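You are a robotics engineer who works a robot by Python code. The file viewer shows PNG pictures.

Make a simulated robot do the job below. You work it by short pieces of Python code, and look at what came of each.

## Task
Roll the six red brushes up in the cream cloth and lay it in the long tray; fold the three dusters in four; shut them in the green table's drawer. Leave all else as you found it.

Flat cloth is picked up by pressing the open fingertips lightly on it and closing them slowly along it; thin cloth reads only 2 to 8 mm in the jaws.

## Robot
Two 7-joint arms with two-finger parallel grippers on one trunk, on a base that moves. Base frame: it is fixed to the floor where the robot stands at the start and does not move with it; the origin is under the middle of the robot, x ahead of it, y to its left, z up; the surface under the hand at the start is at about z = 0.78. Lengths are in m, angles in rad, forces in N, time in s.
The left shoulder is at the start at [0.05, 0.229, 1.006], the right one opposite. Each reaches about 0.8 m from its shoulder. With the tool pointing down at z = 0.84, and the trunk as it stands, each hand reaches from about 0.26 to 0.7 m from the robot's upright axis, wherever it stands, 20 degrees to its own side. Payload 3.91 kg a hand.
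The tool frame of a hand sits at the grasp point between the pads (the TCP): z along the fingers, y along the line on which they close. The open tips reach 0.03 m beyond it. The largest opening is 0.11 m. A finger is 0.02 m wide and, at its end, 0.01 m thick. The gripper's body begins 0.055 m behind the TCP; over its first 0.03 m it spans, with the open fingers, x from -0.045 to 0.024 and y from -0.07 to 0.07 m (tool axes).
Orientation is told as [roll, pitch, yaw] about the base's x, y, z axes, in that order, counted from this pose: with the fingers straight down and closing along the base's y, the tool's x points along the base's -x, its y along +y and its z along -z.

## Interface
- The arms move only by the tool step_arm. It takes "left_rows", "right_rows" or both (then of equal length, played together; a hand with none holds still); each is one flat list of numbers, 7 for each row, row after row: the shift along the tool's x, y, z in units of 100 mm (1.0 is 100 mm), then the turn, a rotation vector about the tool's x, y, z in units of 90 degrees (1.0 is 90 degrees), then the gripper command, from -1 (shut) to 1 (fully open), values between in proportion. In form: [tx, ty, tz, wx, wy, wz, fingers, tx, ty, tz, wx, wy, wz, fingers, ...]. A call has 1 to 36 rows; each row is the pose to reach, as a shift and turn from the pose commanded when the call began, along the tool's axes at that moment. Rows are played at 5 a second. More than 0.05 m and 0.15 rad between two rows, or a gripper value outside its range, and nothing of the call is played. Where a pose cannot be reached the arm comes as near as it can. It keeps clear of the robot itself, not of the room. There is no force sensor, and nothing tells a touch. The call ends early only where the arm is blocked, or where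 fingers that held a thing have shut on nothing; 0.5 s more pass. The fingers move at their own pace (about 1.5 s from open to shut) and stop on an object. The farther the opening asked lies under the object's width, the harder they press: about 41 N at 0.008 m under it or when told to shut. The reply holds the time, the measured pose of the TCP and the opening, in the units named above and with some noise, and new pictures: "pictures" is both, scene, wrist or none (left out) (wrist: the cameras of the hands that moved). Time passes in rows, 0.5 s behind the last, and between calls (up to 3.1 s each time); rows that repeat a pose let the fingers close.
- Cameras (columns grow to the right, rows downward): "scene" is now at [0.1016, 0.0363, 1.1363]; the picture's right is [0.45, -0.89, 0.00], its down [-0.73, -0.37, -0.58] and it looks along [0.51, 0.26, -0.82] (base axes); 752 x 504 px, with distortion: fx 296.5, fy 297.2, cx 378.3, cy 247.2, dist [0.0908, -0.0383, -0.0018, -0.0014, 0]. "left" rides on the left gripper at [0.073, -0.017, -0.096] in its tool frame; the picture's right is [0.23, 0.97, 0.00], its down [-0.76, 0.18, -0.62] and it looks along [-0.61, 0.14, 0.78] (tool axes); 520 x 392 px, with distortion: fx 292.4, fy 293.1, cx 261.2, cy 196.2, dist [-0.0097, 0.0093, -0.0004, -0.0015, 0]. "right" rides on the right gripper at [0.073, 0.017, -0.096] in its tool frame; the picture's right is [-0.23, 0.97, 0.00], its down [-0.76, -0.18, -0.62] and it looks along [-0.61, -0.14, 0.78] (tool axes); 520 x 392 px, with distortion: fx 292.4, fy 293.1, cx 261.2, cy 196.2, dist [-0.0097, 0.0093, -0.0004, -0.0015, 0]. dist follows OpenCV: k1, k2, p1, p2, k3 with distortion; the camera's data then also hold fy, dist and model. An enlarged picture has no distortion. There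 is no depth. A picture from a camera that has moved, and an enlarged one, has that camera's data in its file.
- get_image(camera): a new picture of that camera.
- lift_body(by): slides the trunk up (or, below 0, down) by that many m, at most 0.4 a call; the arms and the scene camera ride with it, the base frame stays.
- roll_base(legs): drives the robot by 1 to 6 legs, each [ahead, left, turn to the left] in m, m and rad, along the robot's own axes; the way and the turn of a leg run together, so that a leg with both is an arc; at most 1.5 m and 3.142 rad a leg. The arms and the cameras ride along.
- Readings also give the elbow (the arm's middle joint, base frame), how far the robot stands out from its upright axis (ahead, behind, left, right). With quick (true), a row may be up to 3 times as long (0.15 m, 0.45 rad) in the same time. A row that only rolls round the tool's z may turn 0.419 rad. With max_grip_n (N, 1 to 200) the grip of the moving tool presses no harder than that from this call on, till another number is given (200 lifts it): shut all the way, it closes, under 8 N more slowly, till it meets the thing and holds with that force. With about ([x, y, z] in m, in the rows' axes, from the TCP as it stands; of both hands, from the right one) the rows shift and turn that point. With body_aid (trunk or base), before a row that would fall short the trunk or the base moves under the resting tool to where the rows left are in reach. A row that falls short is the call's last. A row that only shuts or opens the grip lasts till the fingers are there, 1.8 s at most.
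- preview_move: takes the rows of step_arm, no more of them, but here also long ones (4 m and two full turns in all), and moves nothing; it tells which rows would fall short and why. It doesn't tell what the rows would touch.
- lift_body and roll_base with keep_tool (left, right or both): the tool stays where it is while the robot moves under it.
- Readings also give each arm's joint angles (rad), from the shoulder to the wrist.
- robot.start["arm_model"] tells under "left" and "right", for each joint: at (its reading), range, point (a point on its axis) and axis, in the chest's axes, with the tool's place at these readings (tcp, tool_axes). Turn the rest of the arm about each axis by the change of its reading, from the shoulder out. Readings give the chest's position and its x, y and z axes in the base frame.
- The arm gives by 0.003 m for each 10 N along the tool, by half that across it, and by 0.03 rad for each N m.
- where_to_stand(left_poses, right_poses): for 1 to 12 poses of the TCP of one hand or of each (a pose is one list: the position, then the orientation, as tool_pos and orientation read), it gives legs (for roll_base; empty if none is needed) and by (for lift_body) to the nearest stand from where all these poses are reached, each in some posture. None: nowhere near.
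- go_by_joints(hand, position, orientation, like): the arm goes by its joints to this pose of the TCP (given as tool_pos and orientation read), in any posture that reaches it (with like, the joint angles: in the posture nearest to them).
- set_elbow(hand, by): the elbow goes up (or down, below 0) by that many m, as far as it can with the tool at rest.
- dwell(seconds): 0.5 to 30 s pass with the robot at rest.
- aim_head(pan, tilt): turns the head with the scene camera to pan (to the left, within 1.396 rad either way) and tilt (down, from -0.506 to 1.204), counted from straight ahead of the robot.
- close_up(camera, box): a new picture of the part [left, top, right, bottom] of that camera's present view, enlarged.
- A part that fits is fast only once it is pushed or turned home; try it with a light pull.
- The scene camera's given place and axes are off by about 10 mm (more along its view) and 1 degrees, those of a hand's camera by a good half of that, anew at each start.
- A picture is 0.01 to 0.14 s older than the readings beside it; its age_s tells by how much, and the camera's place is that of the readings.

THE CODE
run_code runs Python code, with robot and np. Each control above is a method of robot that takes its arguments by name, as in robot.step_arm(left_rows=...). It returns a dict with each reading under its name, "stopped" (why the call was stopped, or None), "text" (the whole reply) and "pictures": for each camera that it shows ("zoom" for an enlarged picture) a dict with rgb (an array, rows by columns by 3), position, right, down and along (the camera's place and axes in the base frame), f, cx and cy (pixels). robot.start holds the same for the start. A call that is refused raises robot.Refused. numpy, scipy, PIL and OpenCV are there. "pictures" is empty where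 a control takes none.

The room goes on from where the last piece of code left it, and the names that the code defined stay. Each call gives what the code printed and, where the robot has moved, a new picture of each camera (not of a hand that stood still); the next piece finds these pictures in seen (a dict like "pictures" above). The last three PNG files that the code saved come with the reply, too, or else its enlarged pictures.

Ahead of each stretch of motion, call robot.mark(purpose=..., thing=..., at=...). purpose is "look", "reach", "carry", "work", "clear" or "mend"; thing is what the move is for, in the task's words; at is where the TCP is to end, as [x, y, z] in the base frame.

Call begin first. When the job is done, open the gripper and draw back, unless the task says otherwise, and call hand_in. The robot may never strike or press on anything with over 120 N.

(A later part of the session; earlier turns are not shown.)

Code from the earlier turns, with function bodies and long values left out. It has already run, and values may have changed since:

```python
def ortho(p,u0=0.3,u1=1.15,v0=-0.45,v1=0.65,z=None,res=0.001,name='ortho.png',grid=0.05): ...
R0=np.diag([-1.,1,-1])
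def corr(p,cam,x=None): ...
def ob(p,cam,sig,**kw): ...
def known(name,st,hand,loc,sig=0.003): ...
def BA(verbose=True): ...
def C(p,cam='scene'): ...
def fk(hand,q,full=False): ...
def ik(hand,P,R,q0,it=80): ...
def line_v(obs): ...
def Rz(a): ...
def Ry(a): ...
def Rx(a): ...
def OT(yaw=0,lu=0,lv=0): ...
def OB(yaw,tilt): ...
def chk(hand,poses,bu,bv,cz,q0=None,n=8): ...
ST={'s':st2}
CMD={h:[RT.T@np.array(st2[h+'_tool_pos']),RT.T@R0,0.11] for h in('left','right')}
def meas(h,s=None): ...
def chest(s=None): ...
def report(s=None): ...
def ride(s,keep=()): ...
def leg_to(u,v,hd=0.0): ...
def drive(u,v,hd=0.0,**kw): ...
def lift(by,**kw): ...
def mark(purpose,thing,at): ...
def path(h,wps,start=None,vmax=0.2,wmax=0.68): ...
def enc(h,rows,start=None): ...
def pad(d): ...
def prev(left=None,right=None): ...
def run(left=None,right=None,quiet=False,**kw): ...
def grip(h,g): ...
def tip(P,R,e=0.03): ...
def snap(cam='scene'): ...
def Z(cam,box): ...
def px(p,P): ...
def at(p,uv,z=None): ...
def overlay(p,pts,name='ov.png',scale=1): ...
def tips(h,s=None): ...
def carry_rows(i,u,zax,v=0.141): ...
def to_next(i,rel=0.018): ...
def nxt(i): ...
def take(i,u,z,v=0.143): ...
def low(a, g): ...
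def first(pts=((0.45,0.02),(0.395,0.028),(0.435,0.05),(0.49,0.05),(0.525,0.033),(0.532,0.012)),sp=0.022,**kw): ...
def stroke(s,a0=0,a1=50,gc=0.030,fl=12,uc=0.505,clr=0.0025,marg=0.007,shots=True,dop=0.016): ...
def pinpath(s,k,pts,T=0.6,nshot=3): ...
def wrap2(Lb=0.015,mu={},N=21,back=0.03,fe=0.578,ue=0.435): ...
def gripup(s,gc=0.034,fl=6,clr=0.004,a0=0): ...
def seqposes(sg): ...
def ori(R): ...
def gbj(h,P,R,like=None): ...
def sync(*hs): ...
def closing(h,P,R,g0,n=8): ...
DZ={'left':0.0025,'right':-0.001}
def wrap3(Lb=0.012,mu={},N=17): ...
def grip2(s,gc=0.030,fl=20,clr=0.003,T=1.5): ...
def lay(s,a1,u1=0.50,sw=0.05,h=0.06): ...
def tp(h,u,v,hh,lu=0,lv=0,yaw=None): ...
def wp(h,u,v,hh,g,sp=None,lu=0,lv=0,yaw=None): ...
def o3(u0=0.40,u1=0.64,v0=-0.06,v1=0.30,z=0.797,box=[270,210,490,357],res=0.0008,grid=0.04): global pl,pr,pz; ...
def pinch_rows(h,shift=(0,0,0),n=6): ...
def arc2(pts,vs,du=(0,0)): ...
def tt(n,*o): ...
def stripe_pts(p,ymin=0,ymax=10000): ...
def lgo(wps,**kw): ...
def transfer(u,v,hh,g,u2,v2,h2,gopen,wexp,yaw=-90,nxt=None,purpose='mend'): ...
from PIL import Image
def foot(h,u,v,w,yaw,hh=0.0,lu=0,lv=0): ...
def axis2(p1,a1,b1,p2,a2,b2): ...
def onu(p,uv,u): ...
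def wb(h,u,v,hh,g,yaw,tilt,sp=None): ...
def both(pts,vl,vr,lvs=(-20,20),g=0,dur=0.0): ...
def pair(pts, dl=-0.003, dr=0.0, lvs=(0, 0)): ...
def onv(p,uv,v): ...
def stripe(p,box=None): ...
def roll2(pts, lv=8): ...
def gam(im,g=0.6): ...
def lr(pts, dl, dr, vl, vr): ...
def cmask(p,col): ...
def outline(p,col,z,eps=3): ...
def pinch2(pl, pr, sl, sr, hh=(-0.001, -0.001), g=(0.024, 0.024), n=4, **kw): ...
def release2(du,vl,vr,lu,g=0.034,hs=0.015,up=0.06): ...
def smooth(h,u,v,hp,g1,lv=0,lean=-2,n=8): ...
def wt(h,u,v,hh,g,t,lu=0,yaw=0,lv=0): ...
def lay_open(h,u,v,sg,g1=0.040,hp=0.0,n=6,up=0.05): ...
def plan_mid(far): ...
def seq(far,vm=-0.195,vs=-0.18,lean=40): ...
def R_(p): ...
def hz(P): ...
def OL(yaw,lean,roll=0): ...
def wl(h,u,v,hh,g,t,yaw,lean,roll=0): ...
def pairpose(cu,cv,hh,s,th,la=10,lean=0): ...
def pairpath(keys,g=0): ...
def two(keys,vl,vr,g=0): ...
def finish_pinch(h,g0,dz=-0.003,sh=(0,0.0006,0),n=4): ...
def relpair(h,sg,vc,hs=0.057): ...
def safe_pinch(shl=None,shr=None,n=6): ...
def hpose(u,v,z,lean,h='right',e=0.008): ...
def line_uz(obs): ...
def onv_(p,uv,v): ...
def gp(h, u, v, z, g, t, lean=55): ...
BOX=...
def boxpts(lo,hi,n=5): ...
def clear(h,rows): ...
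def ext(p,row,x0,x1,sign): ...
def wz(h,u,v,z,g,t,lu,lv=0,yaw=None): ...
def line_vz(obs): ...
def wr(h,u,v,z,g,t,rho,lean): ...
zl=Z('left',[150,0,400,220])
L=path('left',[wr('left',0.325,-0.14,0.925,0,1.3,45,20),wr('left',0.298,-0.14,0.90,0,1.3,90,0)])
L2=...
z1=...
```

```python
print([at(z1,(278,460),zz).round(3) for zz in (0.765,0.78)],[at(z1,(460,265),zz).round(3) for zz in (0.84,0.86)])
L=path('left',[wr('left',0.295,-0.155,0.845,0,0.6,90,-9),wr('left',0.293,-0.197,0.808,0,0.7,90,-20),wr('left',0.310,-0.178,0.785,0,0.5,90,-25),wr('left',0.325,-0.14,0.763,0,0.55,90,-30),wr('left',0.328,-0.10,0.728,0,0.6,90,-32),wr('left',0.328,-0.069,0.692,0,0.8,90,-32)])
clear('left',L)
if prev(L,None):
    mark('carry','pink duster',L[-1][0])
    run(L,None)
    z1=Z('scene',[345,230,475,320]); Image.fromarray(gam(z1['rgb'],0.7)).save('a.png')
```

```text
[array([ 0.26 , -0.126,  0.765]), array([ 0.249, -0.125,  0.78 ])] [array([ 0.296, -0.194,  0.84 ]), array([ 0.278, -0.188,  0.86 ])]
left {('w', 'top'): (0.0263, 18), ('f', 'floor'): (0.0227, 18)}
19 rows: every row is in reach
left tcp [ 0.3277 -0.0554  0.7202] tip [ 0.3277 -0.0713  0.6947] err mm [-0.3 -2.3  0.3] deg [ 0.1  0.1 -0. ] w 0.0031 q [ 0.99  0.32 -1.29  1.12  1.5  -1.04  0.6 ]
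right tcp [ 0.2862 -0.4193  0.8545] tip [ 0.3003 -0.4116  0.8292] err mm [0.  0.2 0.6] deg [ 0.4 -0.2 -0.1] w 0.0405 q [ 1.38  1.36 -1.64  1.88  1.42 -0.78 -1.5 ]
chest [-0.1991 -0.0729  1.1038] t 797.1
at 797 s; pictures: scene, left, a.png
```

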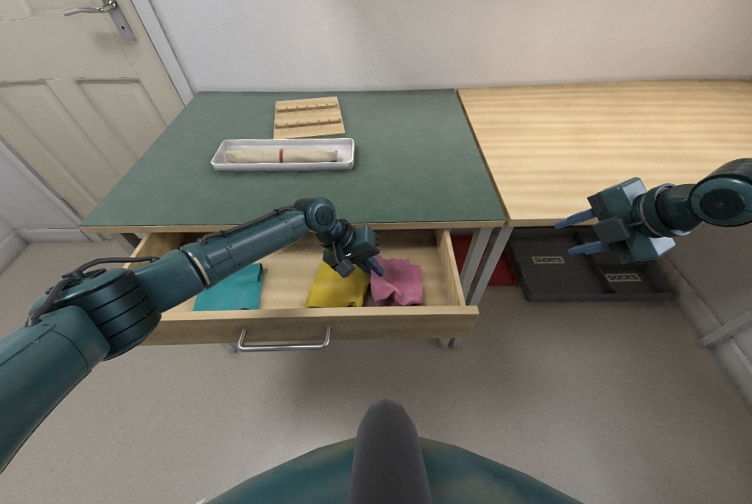

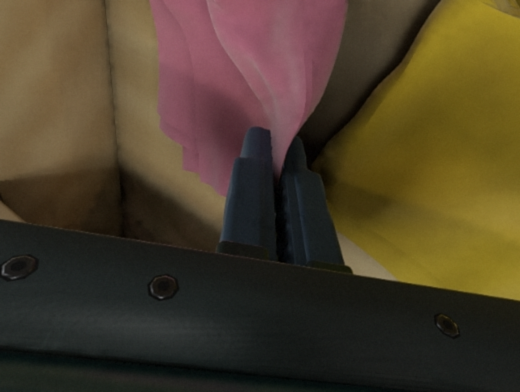

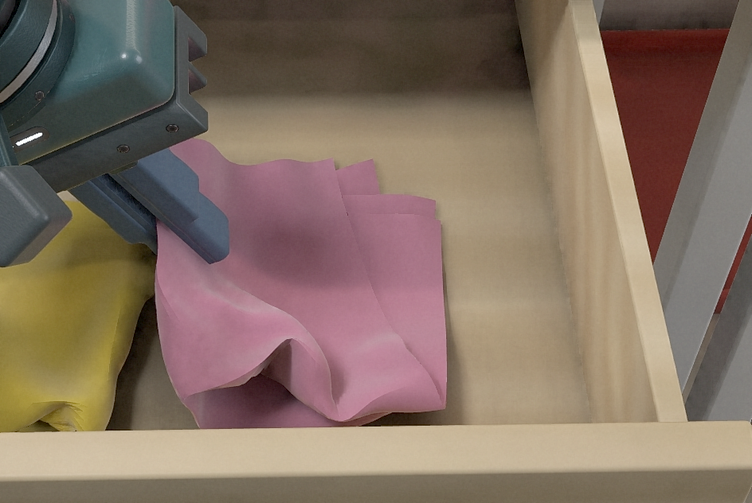

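```python
z2=Z('scene',[365,252,430,312]); Image.fromarray(gam(z2['rgb'],0.8)).save('a.png')
zl=Z('left',[130,0,380,200]); Image.fromarray(gam(zl['rgb'],0.6)).save('b.png')
for n,uv in dict(c1=(333,159),c2=(374,159),c3=(436,199),c4=(442,221),fe=(445,408),tube=(335,420),hood=(290,342),sp=(200,139),cc=(195,425),t1=(410,350)).items(): print(n,at(z1,uv,0.668).round(4))
```

```text
c1 [ 0.3928 -0.1247  0.668 ]
c2 [ 0.3924 -0.1428  0.668 ]
c3 [ 0.3696 -0.1678  0.668 ]
c4 [ 0.3578 -0.1691  0.668 ]
fe [ 0.2669 -0.1608  0.668 ]
tube [ 0.2624 -0.1175  0.668 ]
hood [ 0.2985 -0.1015  0.668 ]
sp [ 0.4056 -0.0661  0.668 ]
cc [ 0.2612 -0.0628  0.668 ]
t1 [ 0.2937 -0.1496  0.668 ]
at 797 s; pictures: a.png, b.png
```

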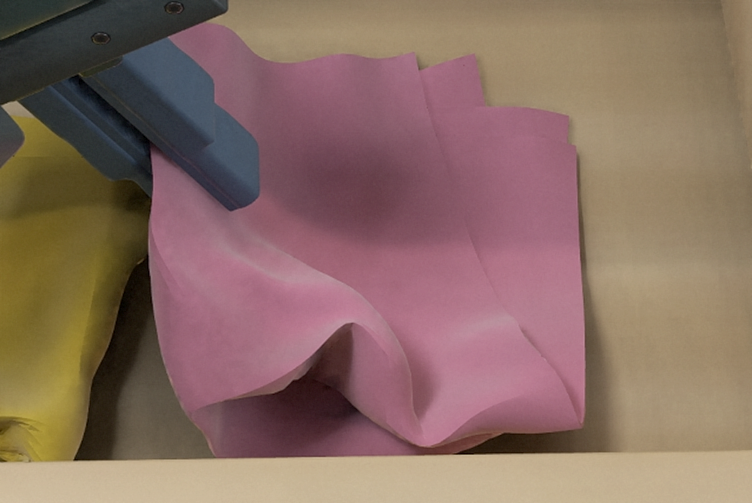

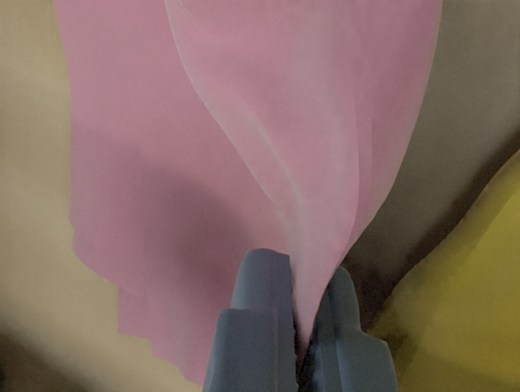

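```python
L=path('left',[wr('left',0.328,-0.074,0.690,0.026,0.8,90,-32),wr('left',0.328,-0.045,0.708,0.028,0.6,90,-30),wr('left',0.325,-0.03,0.775,0.028,0.6,90,-20)])
clear('left',L)
if prev(L,None):
    mark('clear','pink duster',L[-1][0])
    run(L,None)
    z1=Z('scene',[345,230,475,320]); Image.fromarray(gam(z1['rgb'],0.7)).save('a.png')
    pl=snap('left'); Image.fromarray(gam(Z('left',[0,0,330,250])['rgb'],0.7)).save('b.png')
```

```text
left {('f', 'floor'): (0.0138, 3), ('w', 'top'): (0.0261, 3)}
10 rows: every row is in reach
left tcp [ 0.3244 -0.0209  0.8059] tip [ 0.3243 -0.0312  0.7777] err mm [-0.6 -1.1  0.2] deg [-0.1  0.2  0.1] w 0.0292 q [ 1.18  0.42 -1.35  1.35  1.44 -1.28  0.85]
right tcp [ 0.2862 -0.4192  0.8545] tip [ 0.3003 -0.4115  0.8292] err mm [0.1 0.3 0.6] deg [ 0.4 -0.2 -0.1] w 0.0405 q [ 1.38  1.36 -1.64  1.88  1.42 -0.78 -1.5 ]
chest [-0.1991 -0.0727  1.1039] t 799.7
at 800 s; pictures: scene, left, a.png, b.png
```

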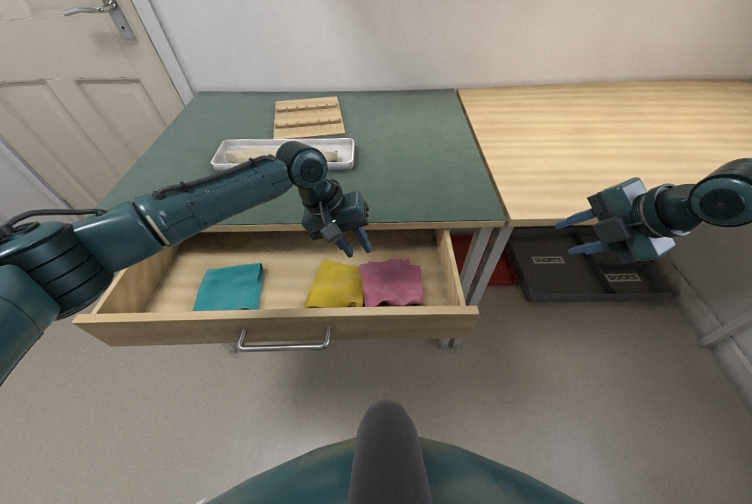

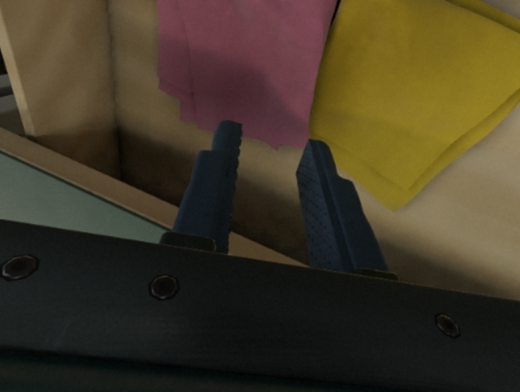

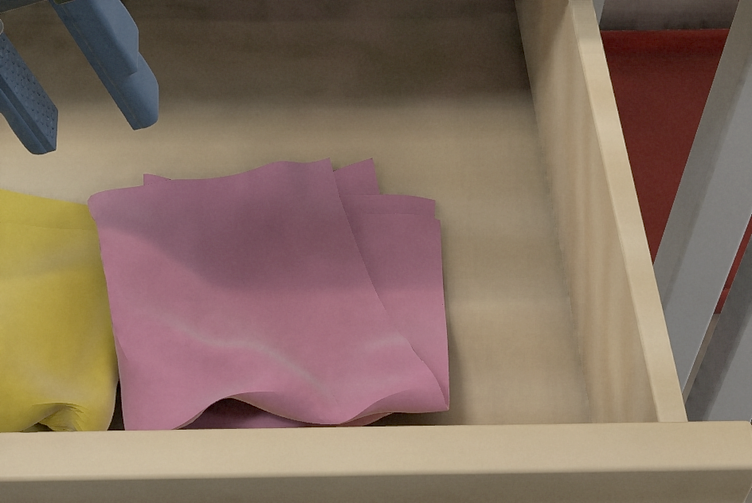

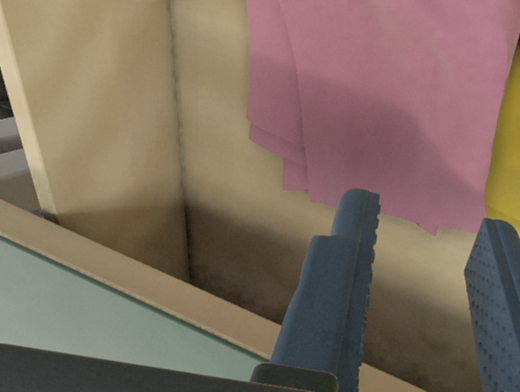

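```python
L=path('left',[wz('left',0.30,-0.10,0.80,0.0,0.9,-16,-8,0)])
clear('left',L)
if prev(L,None):
    mark('look','pink duster',L[-1][0])
    run(L,None)
    pl=snap('left'); Image.fromarray(gam(Z('left',[100,0,420,240])['rgb'],0.7)).save('b.png')
    im=ortho(pl,0.19,0.43,-0.23,0.13,z=0.672,res=0.0004,name=None); Image.fromarray(gam(im,0.7)).save('c.png')
```

```text
left {}
5 rows: every row is in reach
left tcp [ 0.3079 -0.0978  0.8319] tip [ 0.2996 -0.1017  0.8033] err mm [-0.3 -1.8  0.8] deg [0.1 0.  0.2] w 0.0 q [ 1.31  0.02 -1.39  0.9   1.55 -1.63  0.85]
right tcp [ 0.2862 -0.4191  0.8546] tip [ 0.3003 -0.4114  0.8293] err mm [0.1 0.3 0.7] deg [ 0.4 -0.2 -0.1] w 0.0405 q [ 1.38  1.36 -1.64  1.88  1.42 -0.78 -1.5 ]
chest [-0.1992 -0.0727  1.1039] t 801.2
at 801 s; pictures: scene, left, b.png, c.png
```

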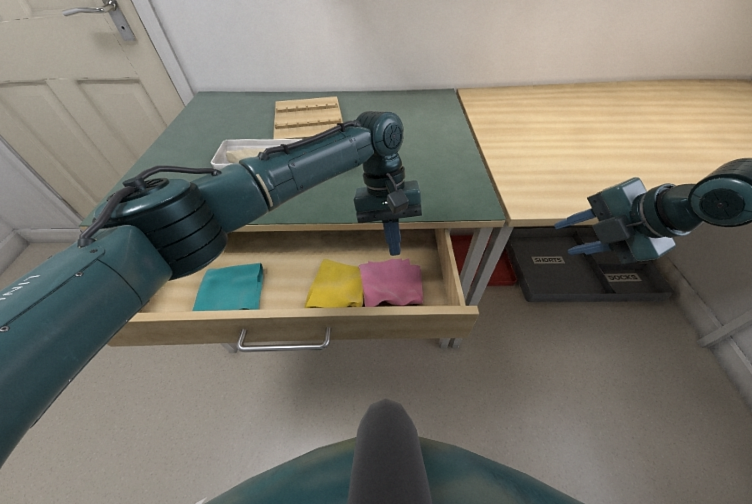

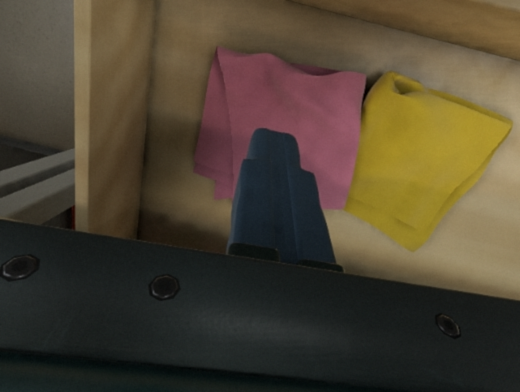

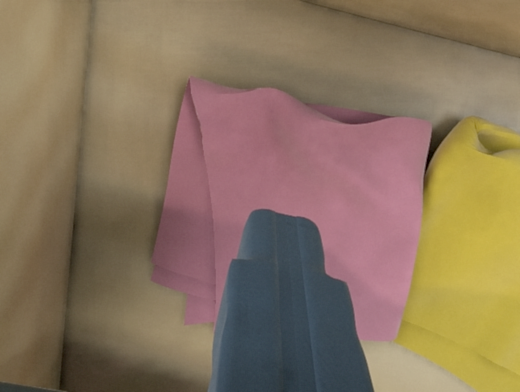

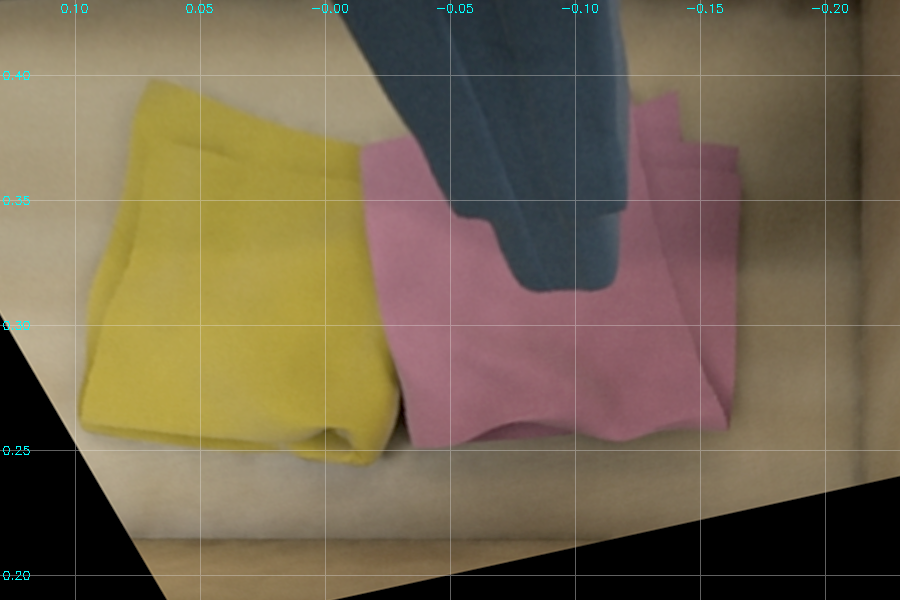

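```python
zl=Z('left',[180,130,280,215]); Image.fromarray(gam(zl['rgb'],0.7)).save('b.png')
z2=Z('scene',[385,250,435,285]); Image.fromarray(gam(z2['rgb'],0.8)).save('a.png')
tt('c2',(z1,(373,158)),(pl,(214,198)))
tt('c3',(z1,(436,199)),(pl,(193,172)))
tt('fold end',(z1,(448,409)),(pl,(217,47)))
L=path('left',[wz('left',0.355,-0.108,0.72,0.0,0.9,12,-14,0),wz('left',0.370,-0.108,0.675,0.0,0.7,18,-16,0),wz('left',0.370,-0.108,0.666,0.0,0.5,18,-16,0),wz('left',0.353,-0.137,0.666,0.0,1.2,18,-16,0)])
clear('left',L); prev(L,None)
```

```text
c2 [ 0.3967 -0.1422] h -0.1173 res 0.6
c3 [ 0.376  -0.1685] h -0.1210 res 0.6
fold end [ 0.2594 -0.1595] h -0.1005 res 0.5
left {('b', 'top'): (0.0171, 7), ('f', 'floor'): (0.0, 9), ('c', 'panel'): (0.0106, 16)}
17 rows: every row is in reach
at 801 s; pictures: scene, b.png, a.png
```

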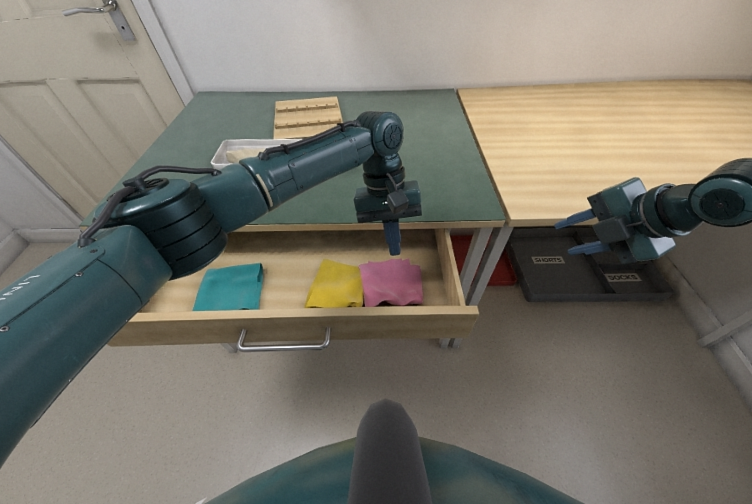

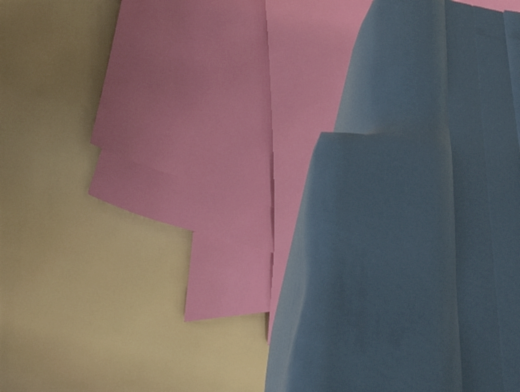

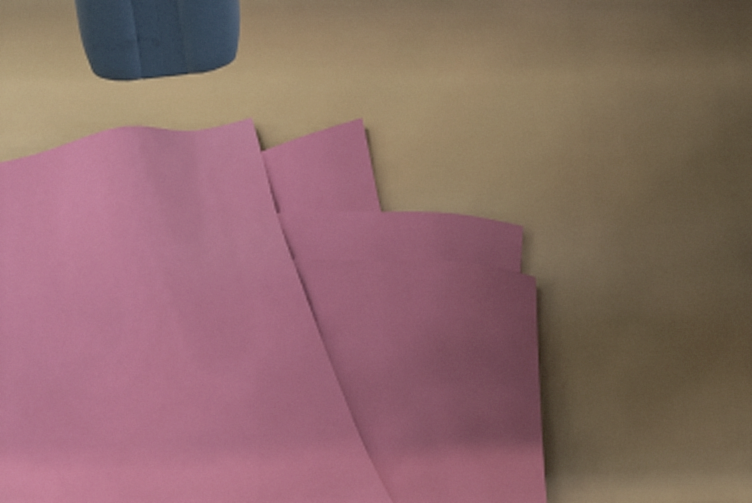

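```python
L=path('left',[wz('left',0.358,-0.120,0.725,0.0,0.9,12,-14,0),wz('left',0.374,-0.122,0.682,0.0,0.7,18,-16,0),wz('left',0.374,-0.122,0.668,0.0,0.6,18,-16,0)])
L2=path('left',[wz('left',0.358,-0.150,0.667,0.0,1.2,17,-16,0)],start=L[-1])
clear('left',L+L2)
if prev(L+L2,None):
    mark('mend','pink duster',L[-1][0])
    run(L,None)
    Image.fromarray(gam(Z('left',[130,30,400,230])['rgb'],0.6)).save('b.png')
```

```text
left {('b', 'top'): (0.013, 6), ('f', 'floor'): (0.0, 10), ('c', 'panel'): (0.0181, 16), ('b', 'wr'): (0.0219, 16)}
17 rows: every row is in reach
left tcp [ 0.3647 -0.116   0.7006] tip [ 0.3739 -0.124   0.6732] err mm [-0.1 -1.9  2.7] deg [-0.2  0.1 -0. ] w 0.0 q [ 1.09  0.07 -1.54  0.98  1.04 -0.9   1.06]
right tcp [ 0.286  -0.4192  0.8549] tip [ 0.3001 -0.4116  0.8296] err mm [-0.1  0.2  1. ] deg [ 0.3 -0.2 -0.1] w 0.0405 q [ 1.38  1.36 -1.64  1.88  1.42 -0.78 -1.5 ]
chest [-0.1995 -0.0728  1.1041] t 803.7
at 804 s; pictures: scene, left, b.png
```

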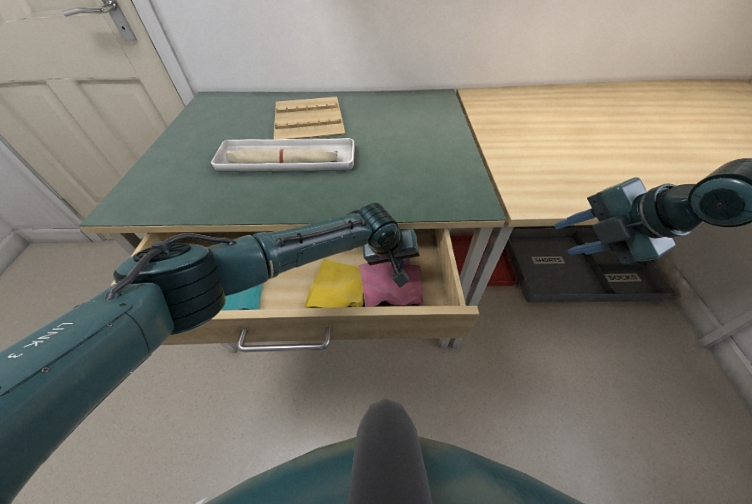

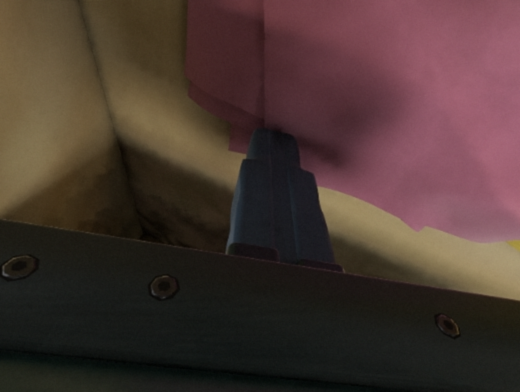

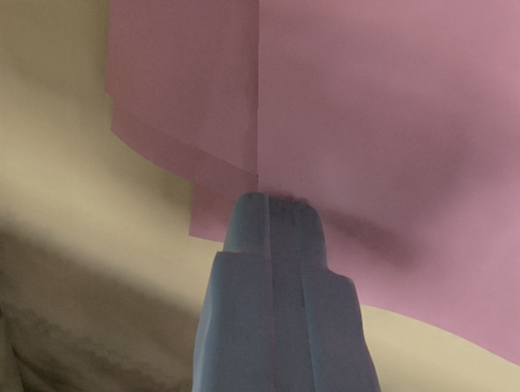

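```python
L=path('left',[wz('left',0.357,-0.150,0.6685,0.0,1.3,18,-16,0),wz('left',0.355,-0.149,0.685,0.0,0.4,18,-16,0),wz('left',0.335,-0.10,0.76,0.0,0.7,8,-14,0),wz('left',0.315,-0.03,0.81,0.0,0.7,-4,-14,0)])
clear('left',L)
if prev(L,None):
    mark('mend','pink duster',[0.348,-0.142,0.70])
    run(L,None)
    z1=Z('scene',[345,230,475,320]); Image.fromarray(gam(z1['rgb'],0.7)).save('a.png')
    pl=snap('left'); im=ortho(pl,0.19,0.43,-0.23,0.13,z=0.668,res=0.0004,name=None); Image.fromarray(gam(im,0.7)).save('c.png')
```

```text
left {('f', 'floor'): (0.0, 0), ('b', 'top'): (0.017, 0), ('c', 'panel'): (0.0153, 6), ('b', 'wr'): (0.0221, 6)}
16 rows: every row is in reach
left tcp [ 0.3165 -0.0235  0.8413] tip [ 0.3144 -0.0308  0.8123] err mm [-0.6 -0.7 -0.2] deg [-0.2  0.  -0.1] w 0.0 q [ 1.29  0.37 -1.38  1.34  1.5  -1.44  0.91]
right tcp [ 0.2862 -0.4193  0.8546] tip [ 0.3003 -0.4116  0.8293] err mm [0.  0.2 0.7] deg [ 0.4 -0.2 -0.1] w 0.0405 q [ 1.38  1.36 -1.64  1.88  1.42 -0.78 -1.5 ]
chest [-0.1991 -0.0728  1.1037] t 807.9
at 808 s; pictures: scene, left, a.png, c.png
```

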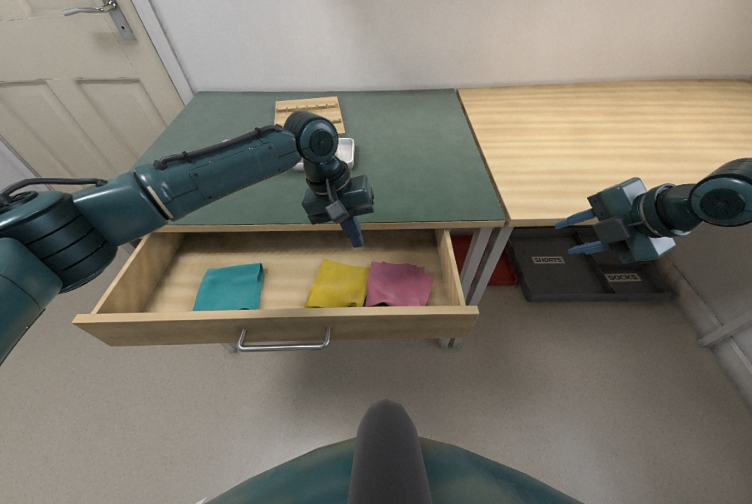

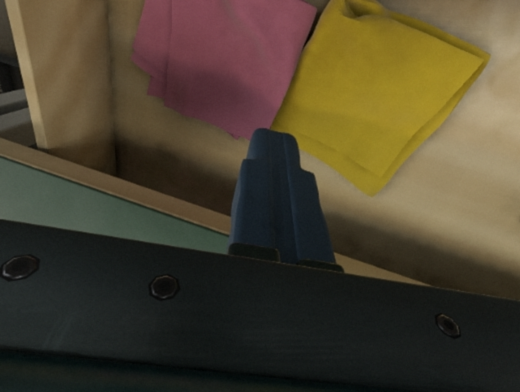

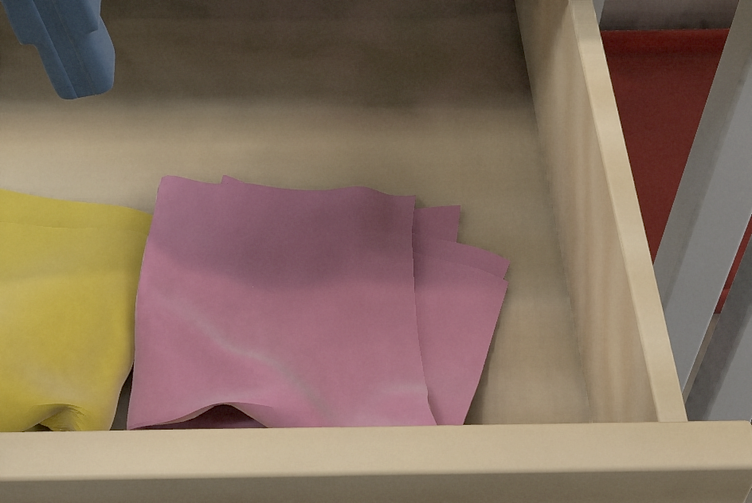

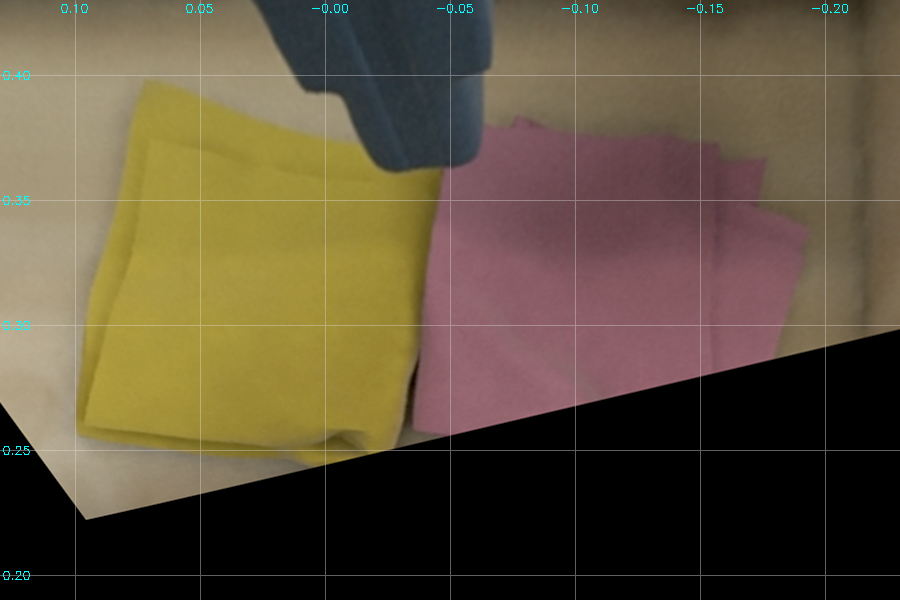

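```python
def wq(u,v,z,g,t,yaw,lean):
    R=OL(yaw,lean); return (tip([u,v,z+DZ['left']],R),R,g,('t',t))
L=path('left',[wq(0.325,-0.12,0.77,0.05,1.3,-45,12),wq(0.345,-0.172,0.70,0.057,0.9,-56.8,17),wq(0.3473,-0.1746,0.680,0.057,0.5,-56.8,18)])
L2=path('left',[wq(0.3473,-0.1746,0.663,0.057,0.6,-56.8,18),wq(0.3473,-0.1746,0.663,0.033,1.0,-56.8,18)],start=L[-1])
clear('left',L); clear('left',L2)
prev(L+L2,None)
```

```text
left {('f', 'wr'): (0.0144, 13), ('b', 'top'): (0.0, 12), ('f', 'floor'): (0.0129, 13), ('b', 'wr'): (0.018, 13)}
left {('f', 'wr'): (0.0144, 2), ('f', 'floor'): (0.0, 1), ('b', 'top'): (0.0, 0), ('b', 'wr'): (0.0027, 7)}
22 rows: every row is in reach
at 808 s; pictures: scene
```

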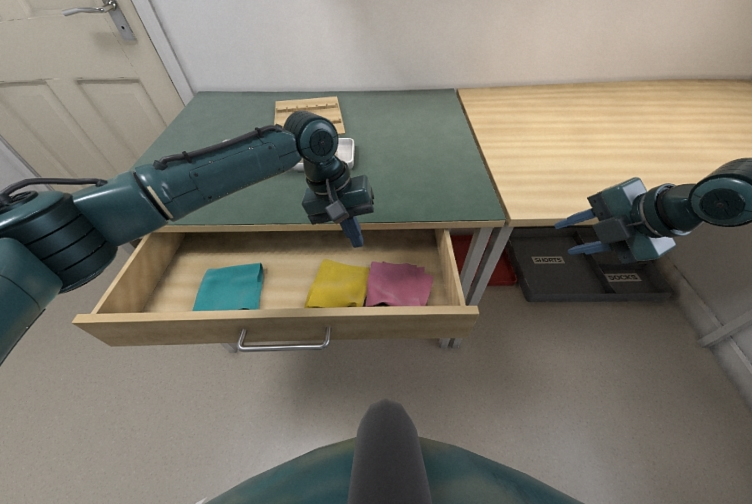

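```python
def wq(u,v,z,g,t,yaw,lean):
    R=Rz(yaw)@Ry(-lean)@Rz(180)@R0; return (tip([u,v,z+DZ['right']],R),R,g,('t',t))
for lean in (20,24,28):
    R=path('right',[wq(0.305,-0.29,0.83,0.05,1.2,-58,6),wq(0.325,-0.18,0.78,0.057,0.9,-56.8,lean-3),wq(0.343,-0.171,0.715,0.057,0.7,-56.8,lean),wq(0.3468,-0.174,0.683,0.057,0.6,-56.8,lean)])
    R2=path('right',[wq(0.3468,-0.174,0.664,0.057,0.6,-56.8,lean),wq(0.3468,-0.174,0.664,0.033,1.0,-56.8,lean)],start=R[-1])
    print(lean); clear('right',R); clear('right',R2)
L=path('left',[wr('left',0.24,0.10,0.85,0.03,1.7,45,20),wr('left',0.20,0.14,0.85,0.04,1.5,0,35)])
prev(L,R+R2)
```

```text
20
right {('f', 'wr'): (0.0151, 16), ('b', 'top'): (0.0022, 16), ('f', 'floor'): (0.0156, 16), ('b', 'wr'): (0.0221, 16)}
right {('f', 'wr'): (0.0151, 2), ('f', 'floor'): (0.0, 1), ('b', 'top'): (0.0022, 1), ('b', 'wr'): (0.0111, 2)}
24
right {('f', 'wr'): (0.0153, 16), ('b', 'top'): (0.0056, 16), ('f', 'floor'): (0.0149, 16), ('b', 'wr'): (0.0246, 16)}
right {('f', 'wr'): (0.0153, 2), ('f', 'floor'): (0.0, 1), ('b', 'top'): (0.0056, 1), ('b', 'wr'): (0.0163, 7), ('b', 'panel'): (0.0299, 7)}
28
right {('f', 'wr'): (0.0155, 16), ('b', 'top'): (0.0089, 16), ('f', 'floor'): (0.0143, 16), ('b', 'panel'): (0.0295, 16), ('b', 'wr'): (0.0275, 16)}
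right {('f', 'wr'): (0.0155, 0), ('f', 'floor'): (0.0, 1), ('b', 'panel'): (0.0242, 2), ('b', 'top'): (0.0089, 0), ('b', 'wr'): (0.0213, 2)}
25 rows: every row is in reach
at 808 s; pictures: scene
```

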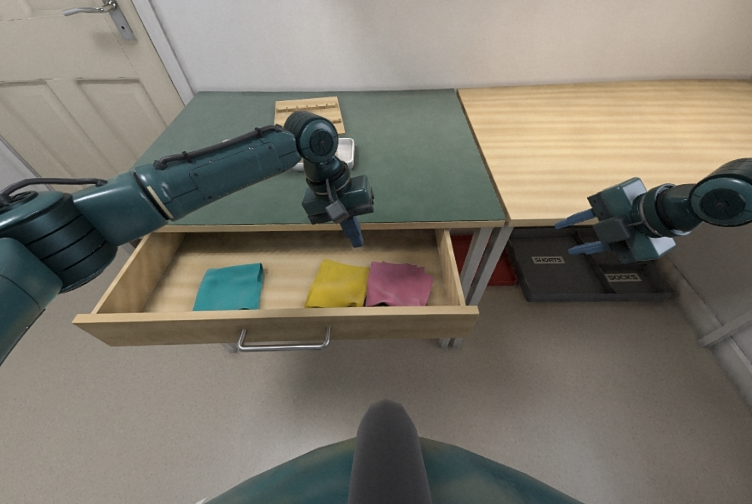

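```python
lean=30
R=path('right',[wq(0.30,-0.29,0.83,0.05,1.3,-58,6),wq(0.305,-0.17,0.785,0.057,1.0,-56.8,lean-4),wq(0.333,-0.160,0.715,0.057,0.7,-56.8,lean),wq(0.345,-0.172,0.683,0.057,0.6,-56.8,lean)])
L=path('left',[wr('left',0.24,0.10,0.85,0.03,1.7,45,20),wr('left',0.20,0.14,0.85,0.04,1.5,0,35)])
clear('right',R); clear('left',L)
if prev(L,R):
    mark('mend','pink duster',R[-1][0])
    run(L,R)
    pr=snap('right'); zr=Z('right',[110,50,410,280]); Image.fromarray(gam(zr['rgb'],0.6)).save('b.png')
    z1=Z('scene',[385,245,455,305]); Image.fromarray(gam(z1['rgb'],0.7)).save('a.png')
```

```text
right {('f', 'wr'): (0.0177, 17), ('b', 'panel'): (0.0235, 14), ('b', 'top'): (0.0123, 17), ('f', 'floor'): (0.014, 17)}
left {}
18 rows: every row is in reach
left tcp [0.182  0.1384 0.8775] tip [0.1991 0.1385 0.8529] err mm [-0.8 -1.6  0.4] deg [0.1 0.1 0.1] w 0.0391 q [ 1.49  1.11 -1.81  2.48  0.68 -1.34 -0.04]
right tcp [ 0.3365 -0.1587  0.7108] tip [ 0.3447 -0.171   0.6847] err mm [-0.3  0.7  2.8] deg [ 0.6 -0.1 -0.1] w 0.0564 q [ 1.29  0.1  -1.92  1.13  1.01 -1.41 -0.9 ]
chest [-0.1991 -0.0728  1.1038] t 812.6
at 813 s; pictures: scene, right, left, b.png, a.png
```

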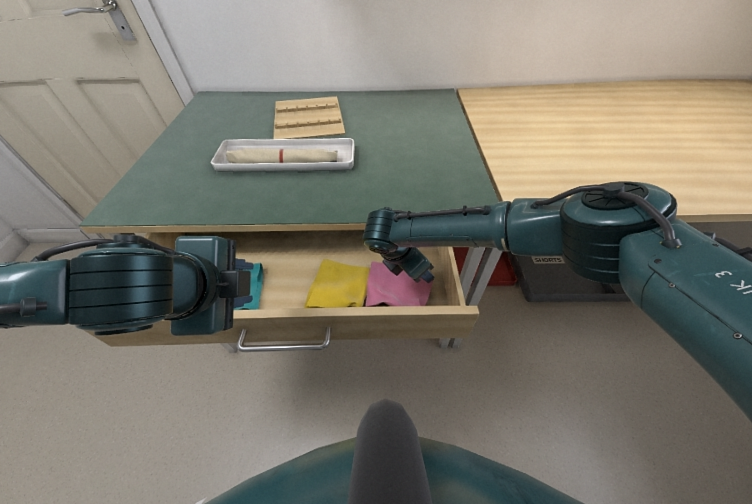

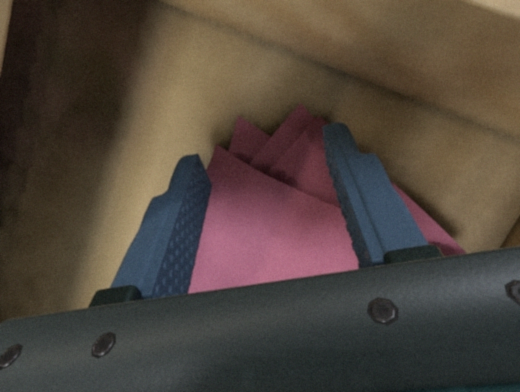

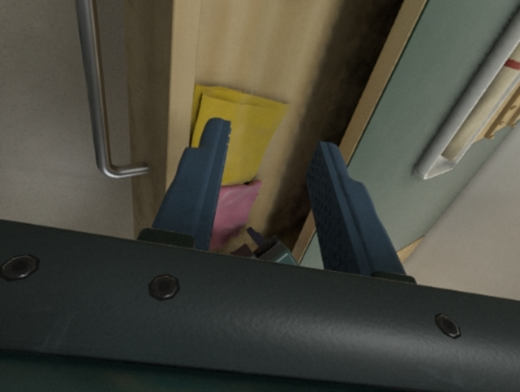

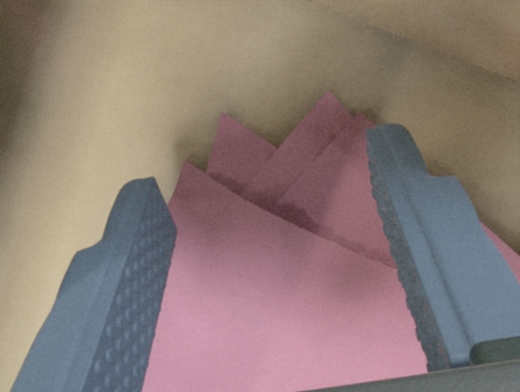

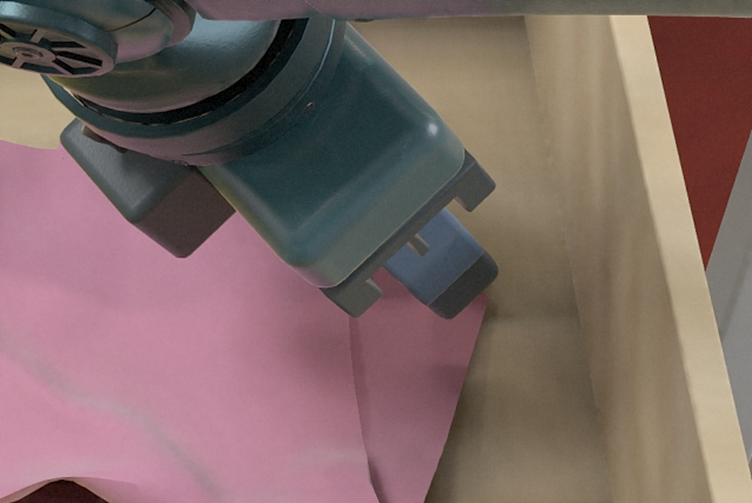

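```python
zl=Z('left',[220,200,340,280]); Image.fromarray(gam(zl['rgb'],0.55)).save('c.png')
z1=Z('scene',[350,195,470,290]); Image.fromarray(gam(z1['rgb'],0.7)).save('a.png')
for zz in (0.658,0.662):
    print(zz,{n:at(zr,uv,zz)[:2].round(4).tolist() for n,uv in dict(c1=(187,159),c2=(224,113),c3=(329,91),c4=(359,113),top_end=(395,266),top_open=(168,205),in3=(243,193),inner_end=(485,225)).items()})
P,R=meas('right'); w=ST['s']['right_grip_width']
for sg in (-1,1):
    q=[P+R@np.array([x,sg*w/2,0.03]) for x in (0.01,-0.01)]; print(np.round(q,4),px(zr,np.array(q)).round(0))
```

```text
0.658 {'c1': [0.372, -0.1667], 'c2': [0.3654, -0.1856], 'c3': [0.3356, -0.2044], 'c4': [0.324, -0.2015], 'top_end': [0.2928, -0.1599], 'top_open': [0.3729, -0.1493], 'in3': [0.3498, -0.1632], 'inner_end': [0.2722, -0.1836]}
0.662 {'c1': [0.371, -0.167], 'c2': [0.3645, -0.1855], 'c3': [0.3355, -0.2039], 'c4': [0.3241, -0.201], 'top_end': [0.2936, -0.1605], 'top_open': [0.3718, -0.1501], 'in3': [0.3493, -0.1637], 'inner_end': [0.2735, -0.1836]}
[[ 0.373  -0.1629  0.6898]
 [ 0.3636 -0.1483  0.6799]] [[148. 169.]
 [172. 225.]]
[[ 0.3258 -0.1937  0.6895]
 [ 0.3164 -0.1791  0.6796]] [[348. 127.]
 [357. 190.]]
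at 813 s; pictures: c.png, a.png
```

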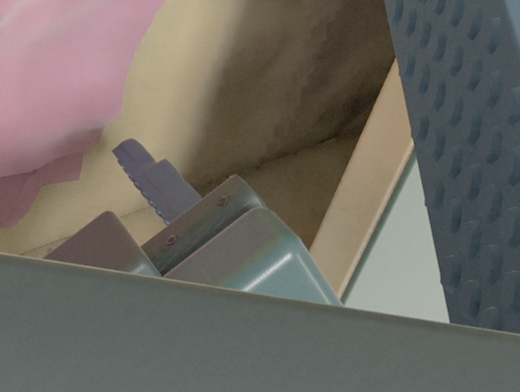

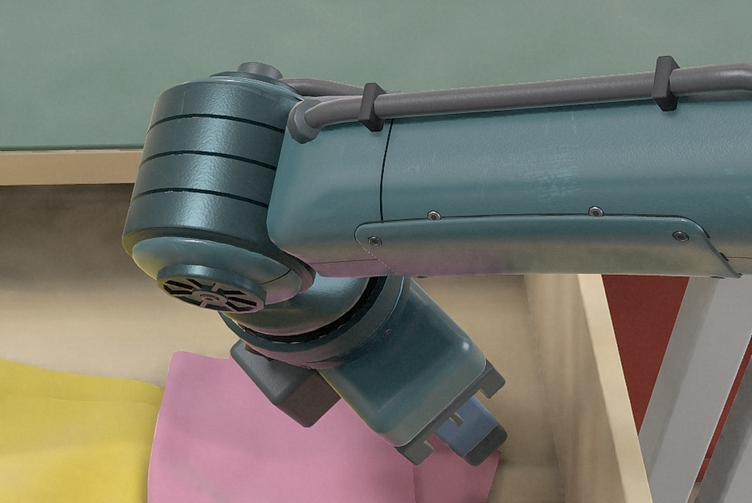

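```python
R=path('right',[wq(0.3485,-0.1832,0.674,0.057,0.6,-56.8,30),wq(0.3485,-0.1832,0.663,0.057,0.6,-56.8,30)])
clear('right',R)
run(None,R)
pr=snap('right'); zr=Z('right',[130,70,390,260]); Image.fromarray(gam(zr['rgb'],0.55)).save('b.png')
```

```text
right {('f', 'wr'): (0.0065, 5), ('f', 'floor'): (0.0, 4), ('b', 'panel'): (0.0233, 5), ('b', 'top'): (0.0088, 2), ('b', 'wr'): (0.0146, 5)}
left tcp [0.1817 0.1385 0.8779] tip [0.1988 0.1386 0.8533] err mm [-1.1 -1.5  0.8] deg [0.1 0.1 0.1] w 0.0391 q [ 1.49  1.11 -1.82  2.48  0.68 -1.34 -0.04]
right tcp [ 0.3405 -0.1698  0.6934] tip [ 0.3487 -0.1823  0.6674] err mm [0.2 0.9 5.4] deg [ 0.3 -0.  -0.2] w 0.0564 q [ 1.27  0.09 -1.96  1.08  1.02 -1.35 -0.91]
chest [-0.1999 -0.0729  1.104 ] t 814.1
at 814 s; pictures: scene, right, b.png
```

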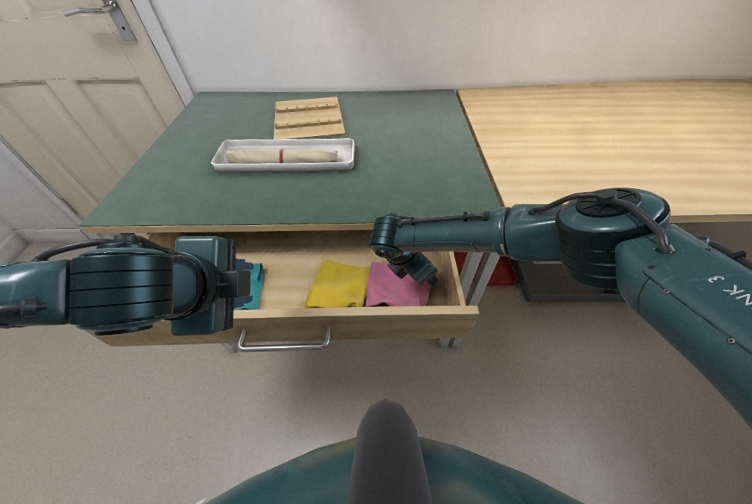

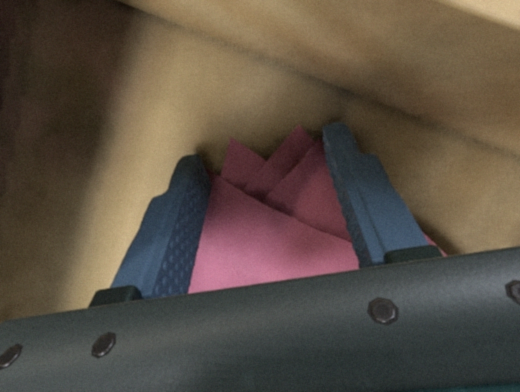

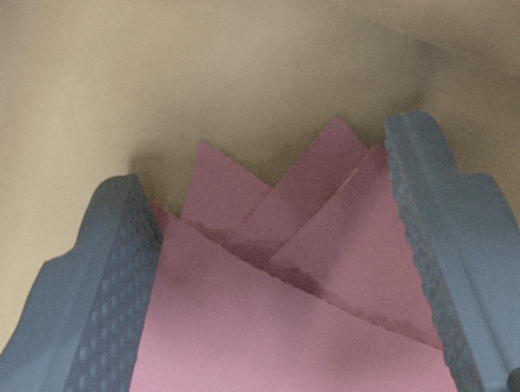

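```python
P,Rr,g=CMD['right']
R=[(P+np.array([0.0004,0.0003,0.0001])*i,Rr,0.057-0.005*i) for i in range(1,6)]
R+=[R[-1]]
try:
    run(None,R)
except RuntimeError:
    report()
zr=Z('right',[130,70,390,260]); Image.fromarray(gam(zr['rgb'],0.55)).save('b.png')
z1=Z('scene',[355,245,455,320]); Image.fromarray(gam(z1['rgb'],0.7)).save('a.png')
```

```text
left tcp [0.1818 0.1385 0.8778] tip [0.1989 0.1385 0.8532] err mm [-1.  -1.5  0.7] deg [0.1 0.1 0.1] w 0.0391 q [ 1.49  1.11 -1.81  2.48  0.68 -1.34 -0.04]
right tcp [ 0.3422 -0.1682  0.693 ] tip [ 0.3503 -0.1807  0.667 ] err mm [-0.1  0.9  4.5] deg [ 0.3  0.  -0.3] w 0.0313 q [ 1.27  0.09 -1.96  1.06  1.02 -1.35 -0.92]
chest [-0.1996 -0.073   1.1038] t 816.6
at 817 s; pictures: scene, right, b.png, a.png
```

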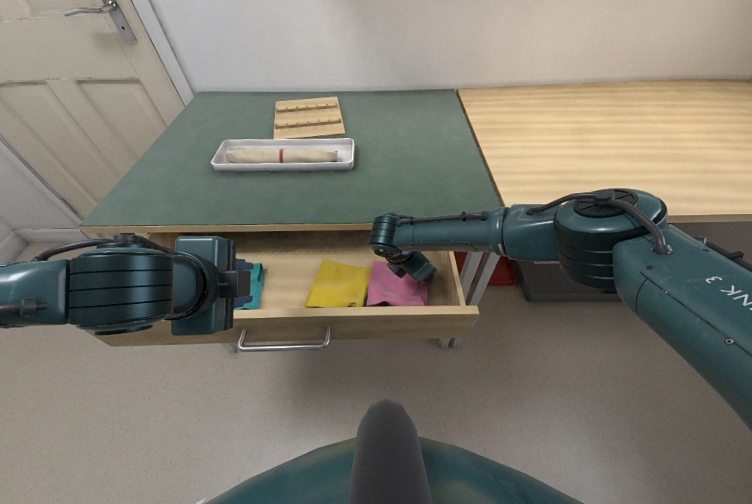

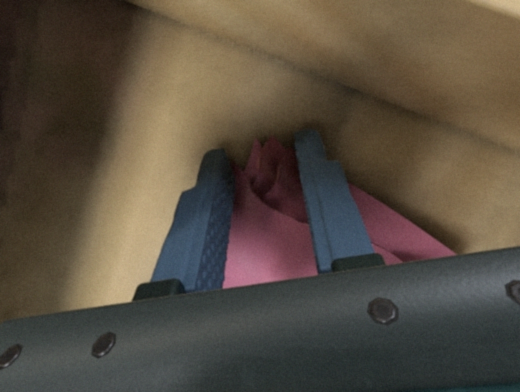

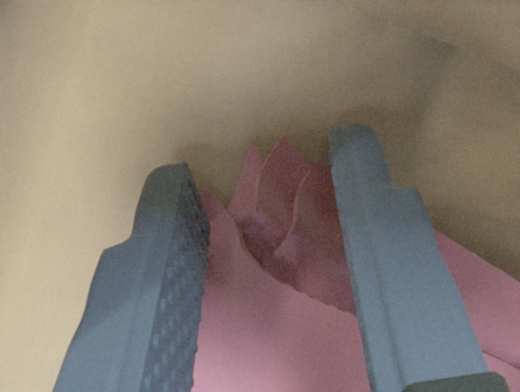

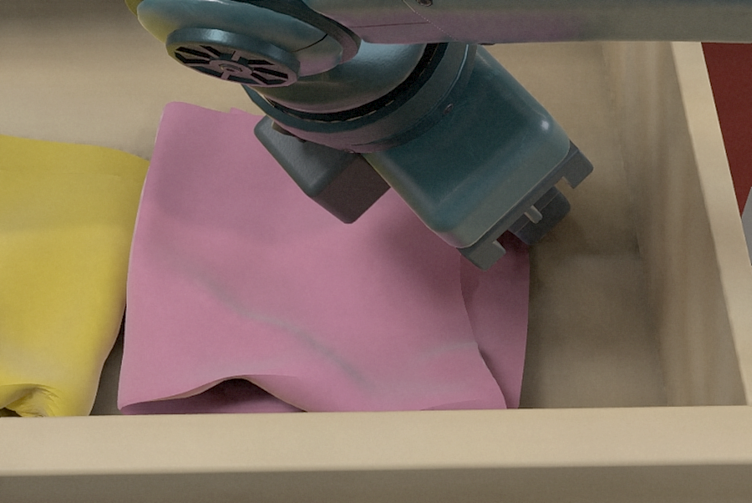

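```python
R=path('right',[wq(0.349,-0.180,0.682,0.032,0.6,-56.8,30),wq(0.325,-0.165,0.74,0.032,0.6,-56.8,27),wq(0.30,-0.20,0.80,0.032,0.7,-66,10)])
clear('right',R)
if prev(None,R):
    mark('clear','pink duster',R[-1][0])
    run(None,R)
    pr=snap('right'); Image.fromarray(gam(Z('right',[130,90,430,300])['rgb'],0.6)).save('b.png')
    z1=Z('scene',[345,230,475,320]); Image.fromarray(gam(z1['rgb'],0.7)).save('a.png')
```

```text
right {('f', 'wr'): (0.015, 0), ('f', 'floor'): (0.0, 0), ('b', 'panel'): (0.0254, 0), ('b', 'top'): (0.0074, 1), ('b', 'wr'): (0.0163, 0)}
10 rows: every row is in reach
left tcp [0.182  0.1384 0.8773] tip [0.1991 0.1385 0.8527] err mm [-0.8 -1.6  0.2] deg [0.1 0.1 0.1] w 0.0391 q [ 1.49  1.11 -1.81  2.48  0.68 -1.34 -0.04]
right tcp [ 0.2978 -0.1953  0.8299] tip [ 0.3001 -0.2     0.8004] err mm [-0.1 -0.   1.4] deg [ 0.1 -0.4  0. ] w 0.0313 q [ 1.46  0.47 -1.7   1.57  1.34 -1.51 -0.86]
chest [-0.1992 -0.0729  1.1031] t 819.6
at 820 s; pictures: scene, right, b.png, a.png
```

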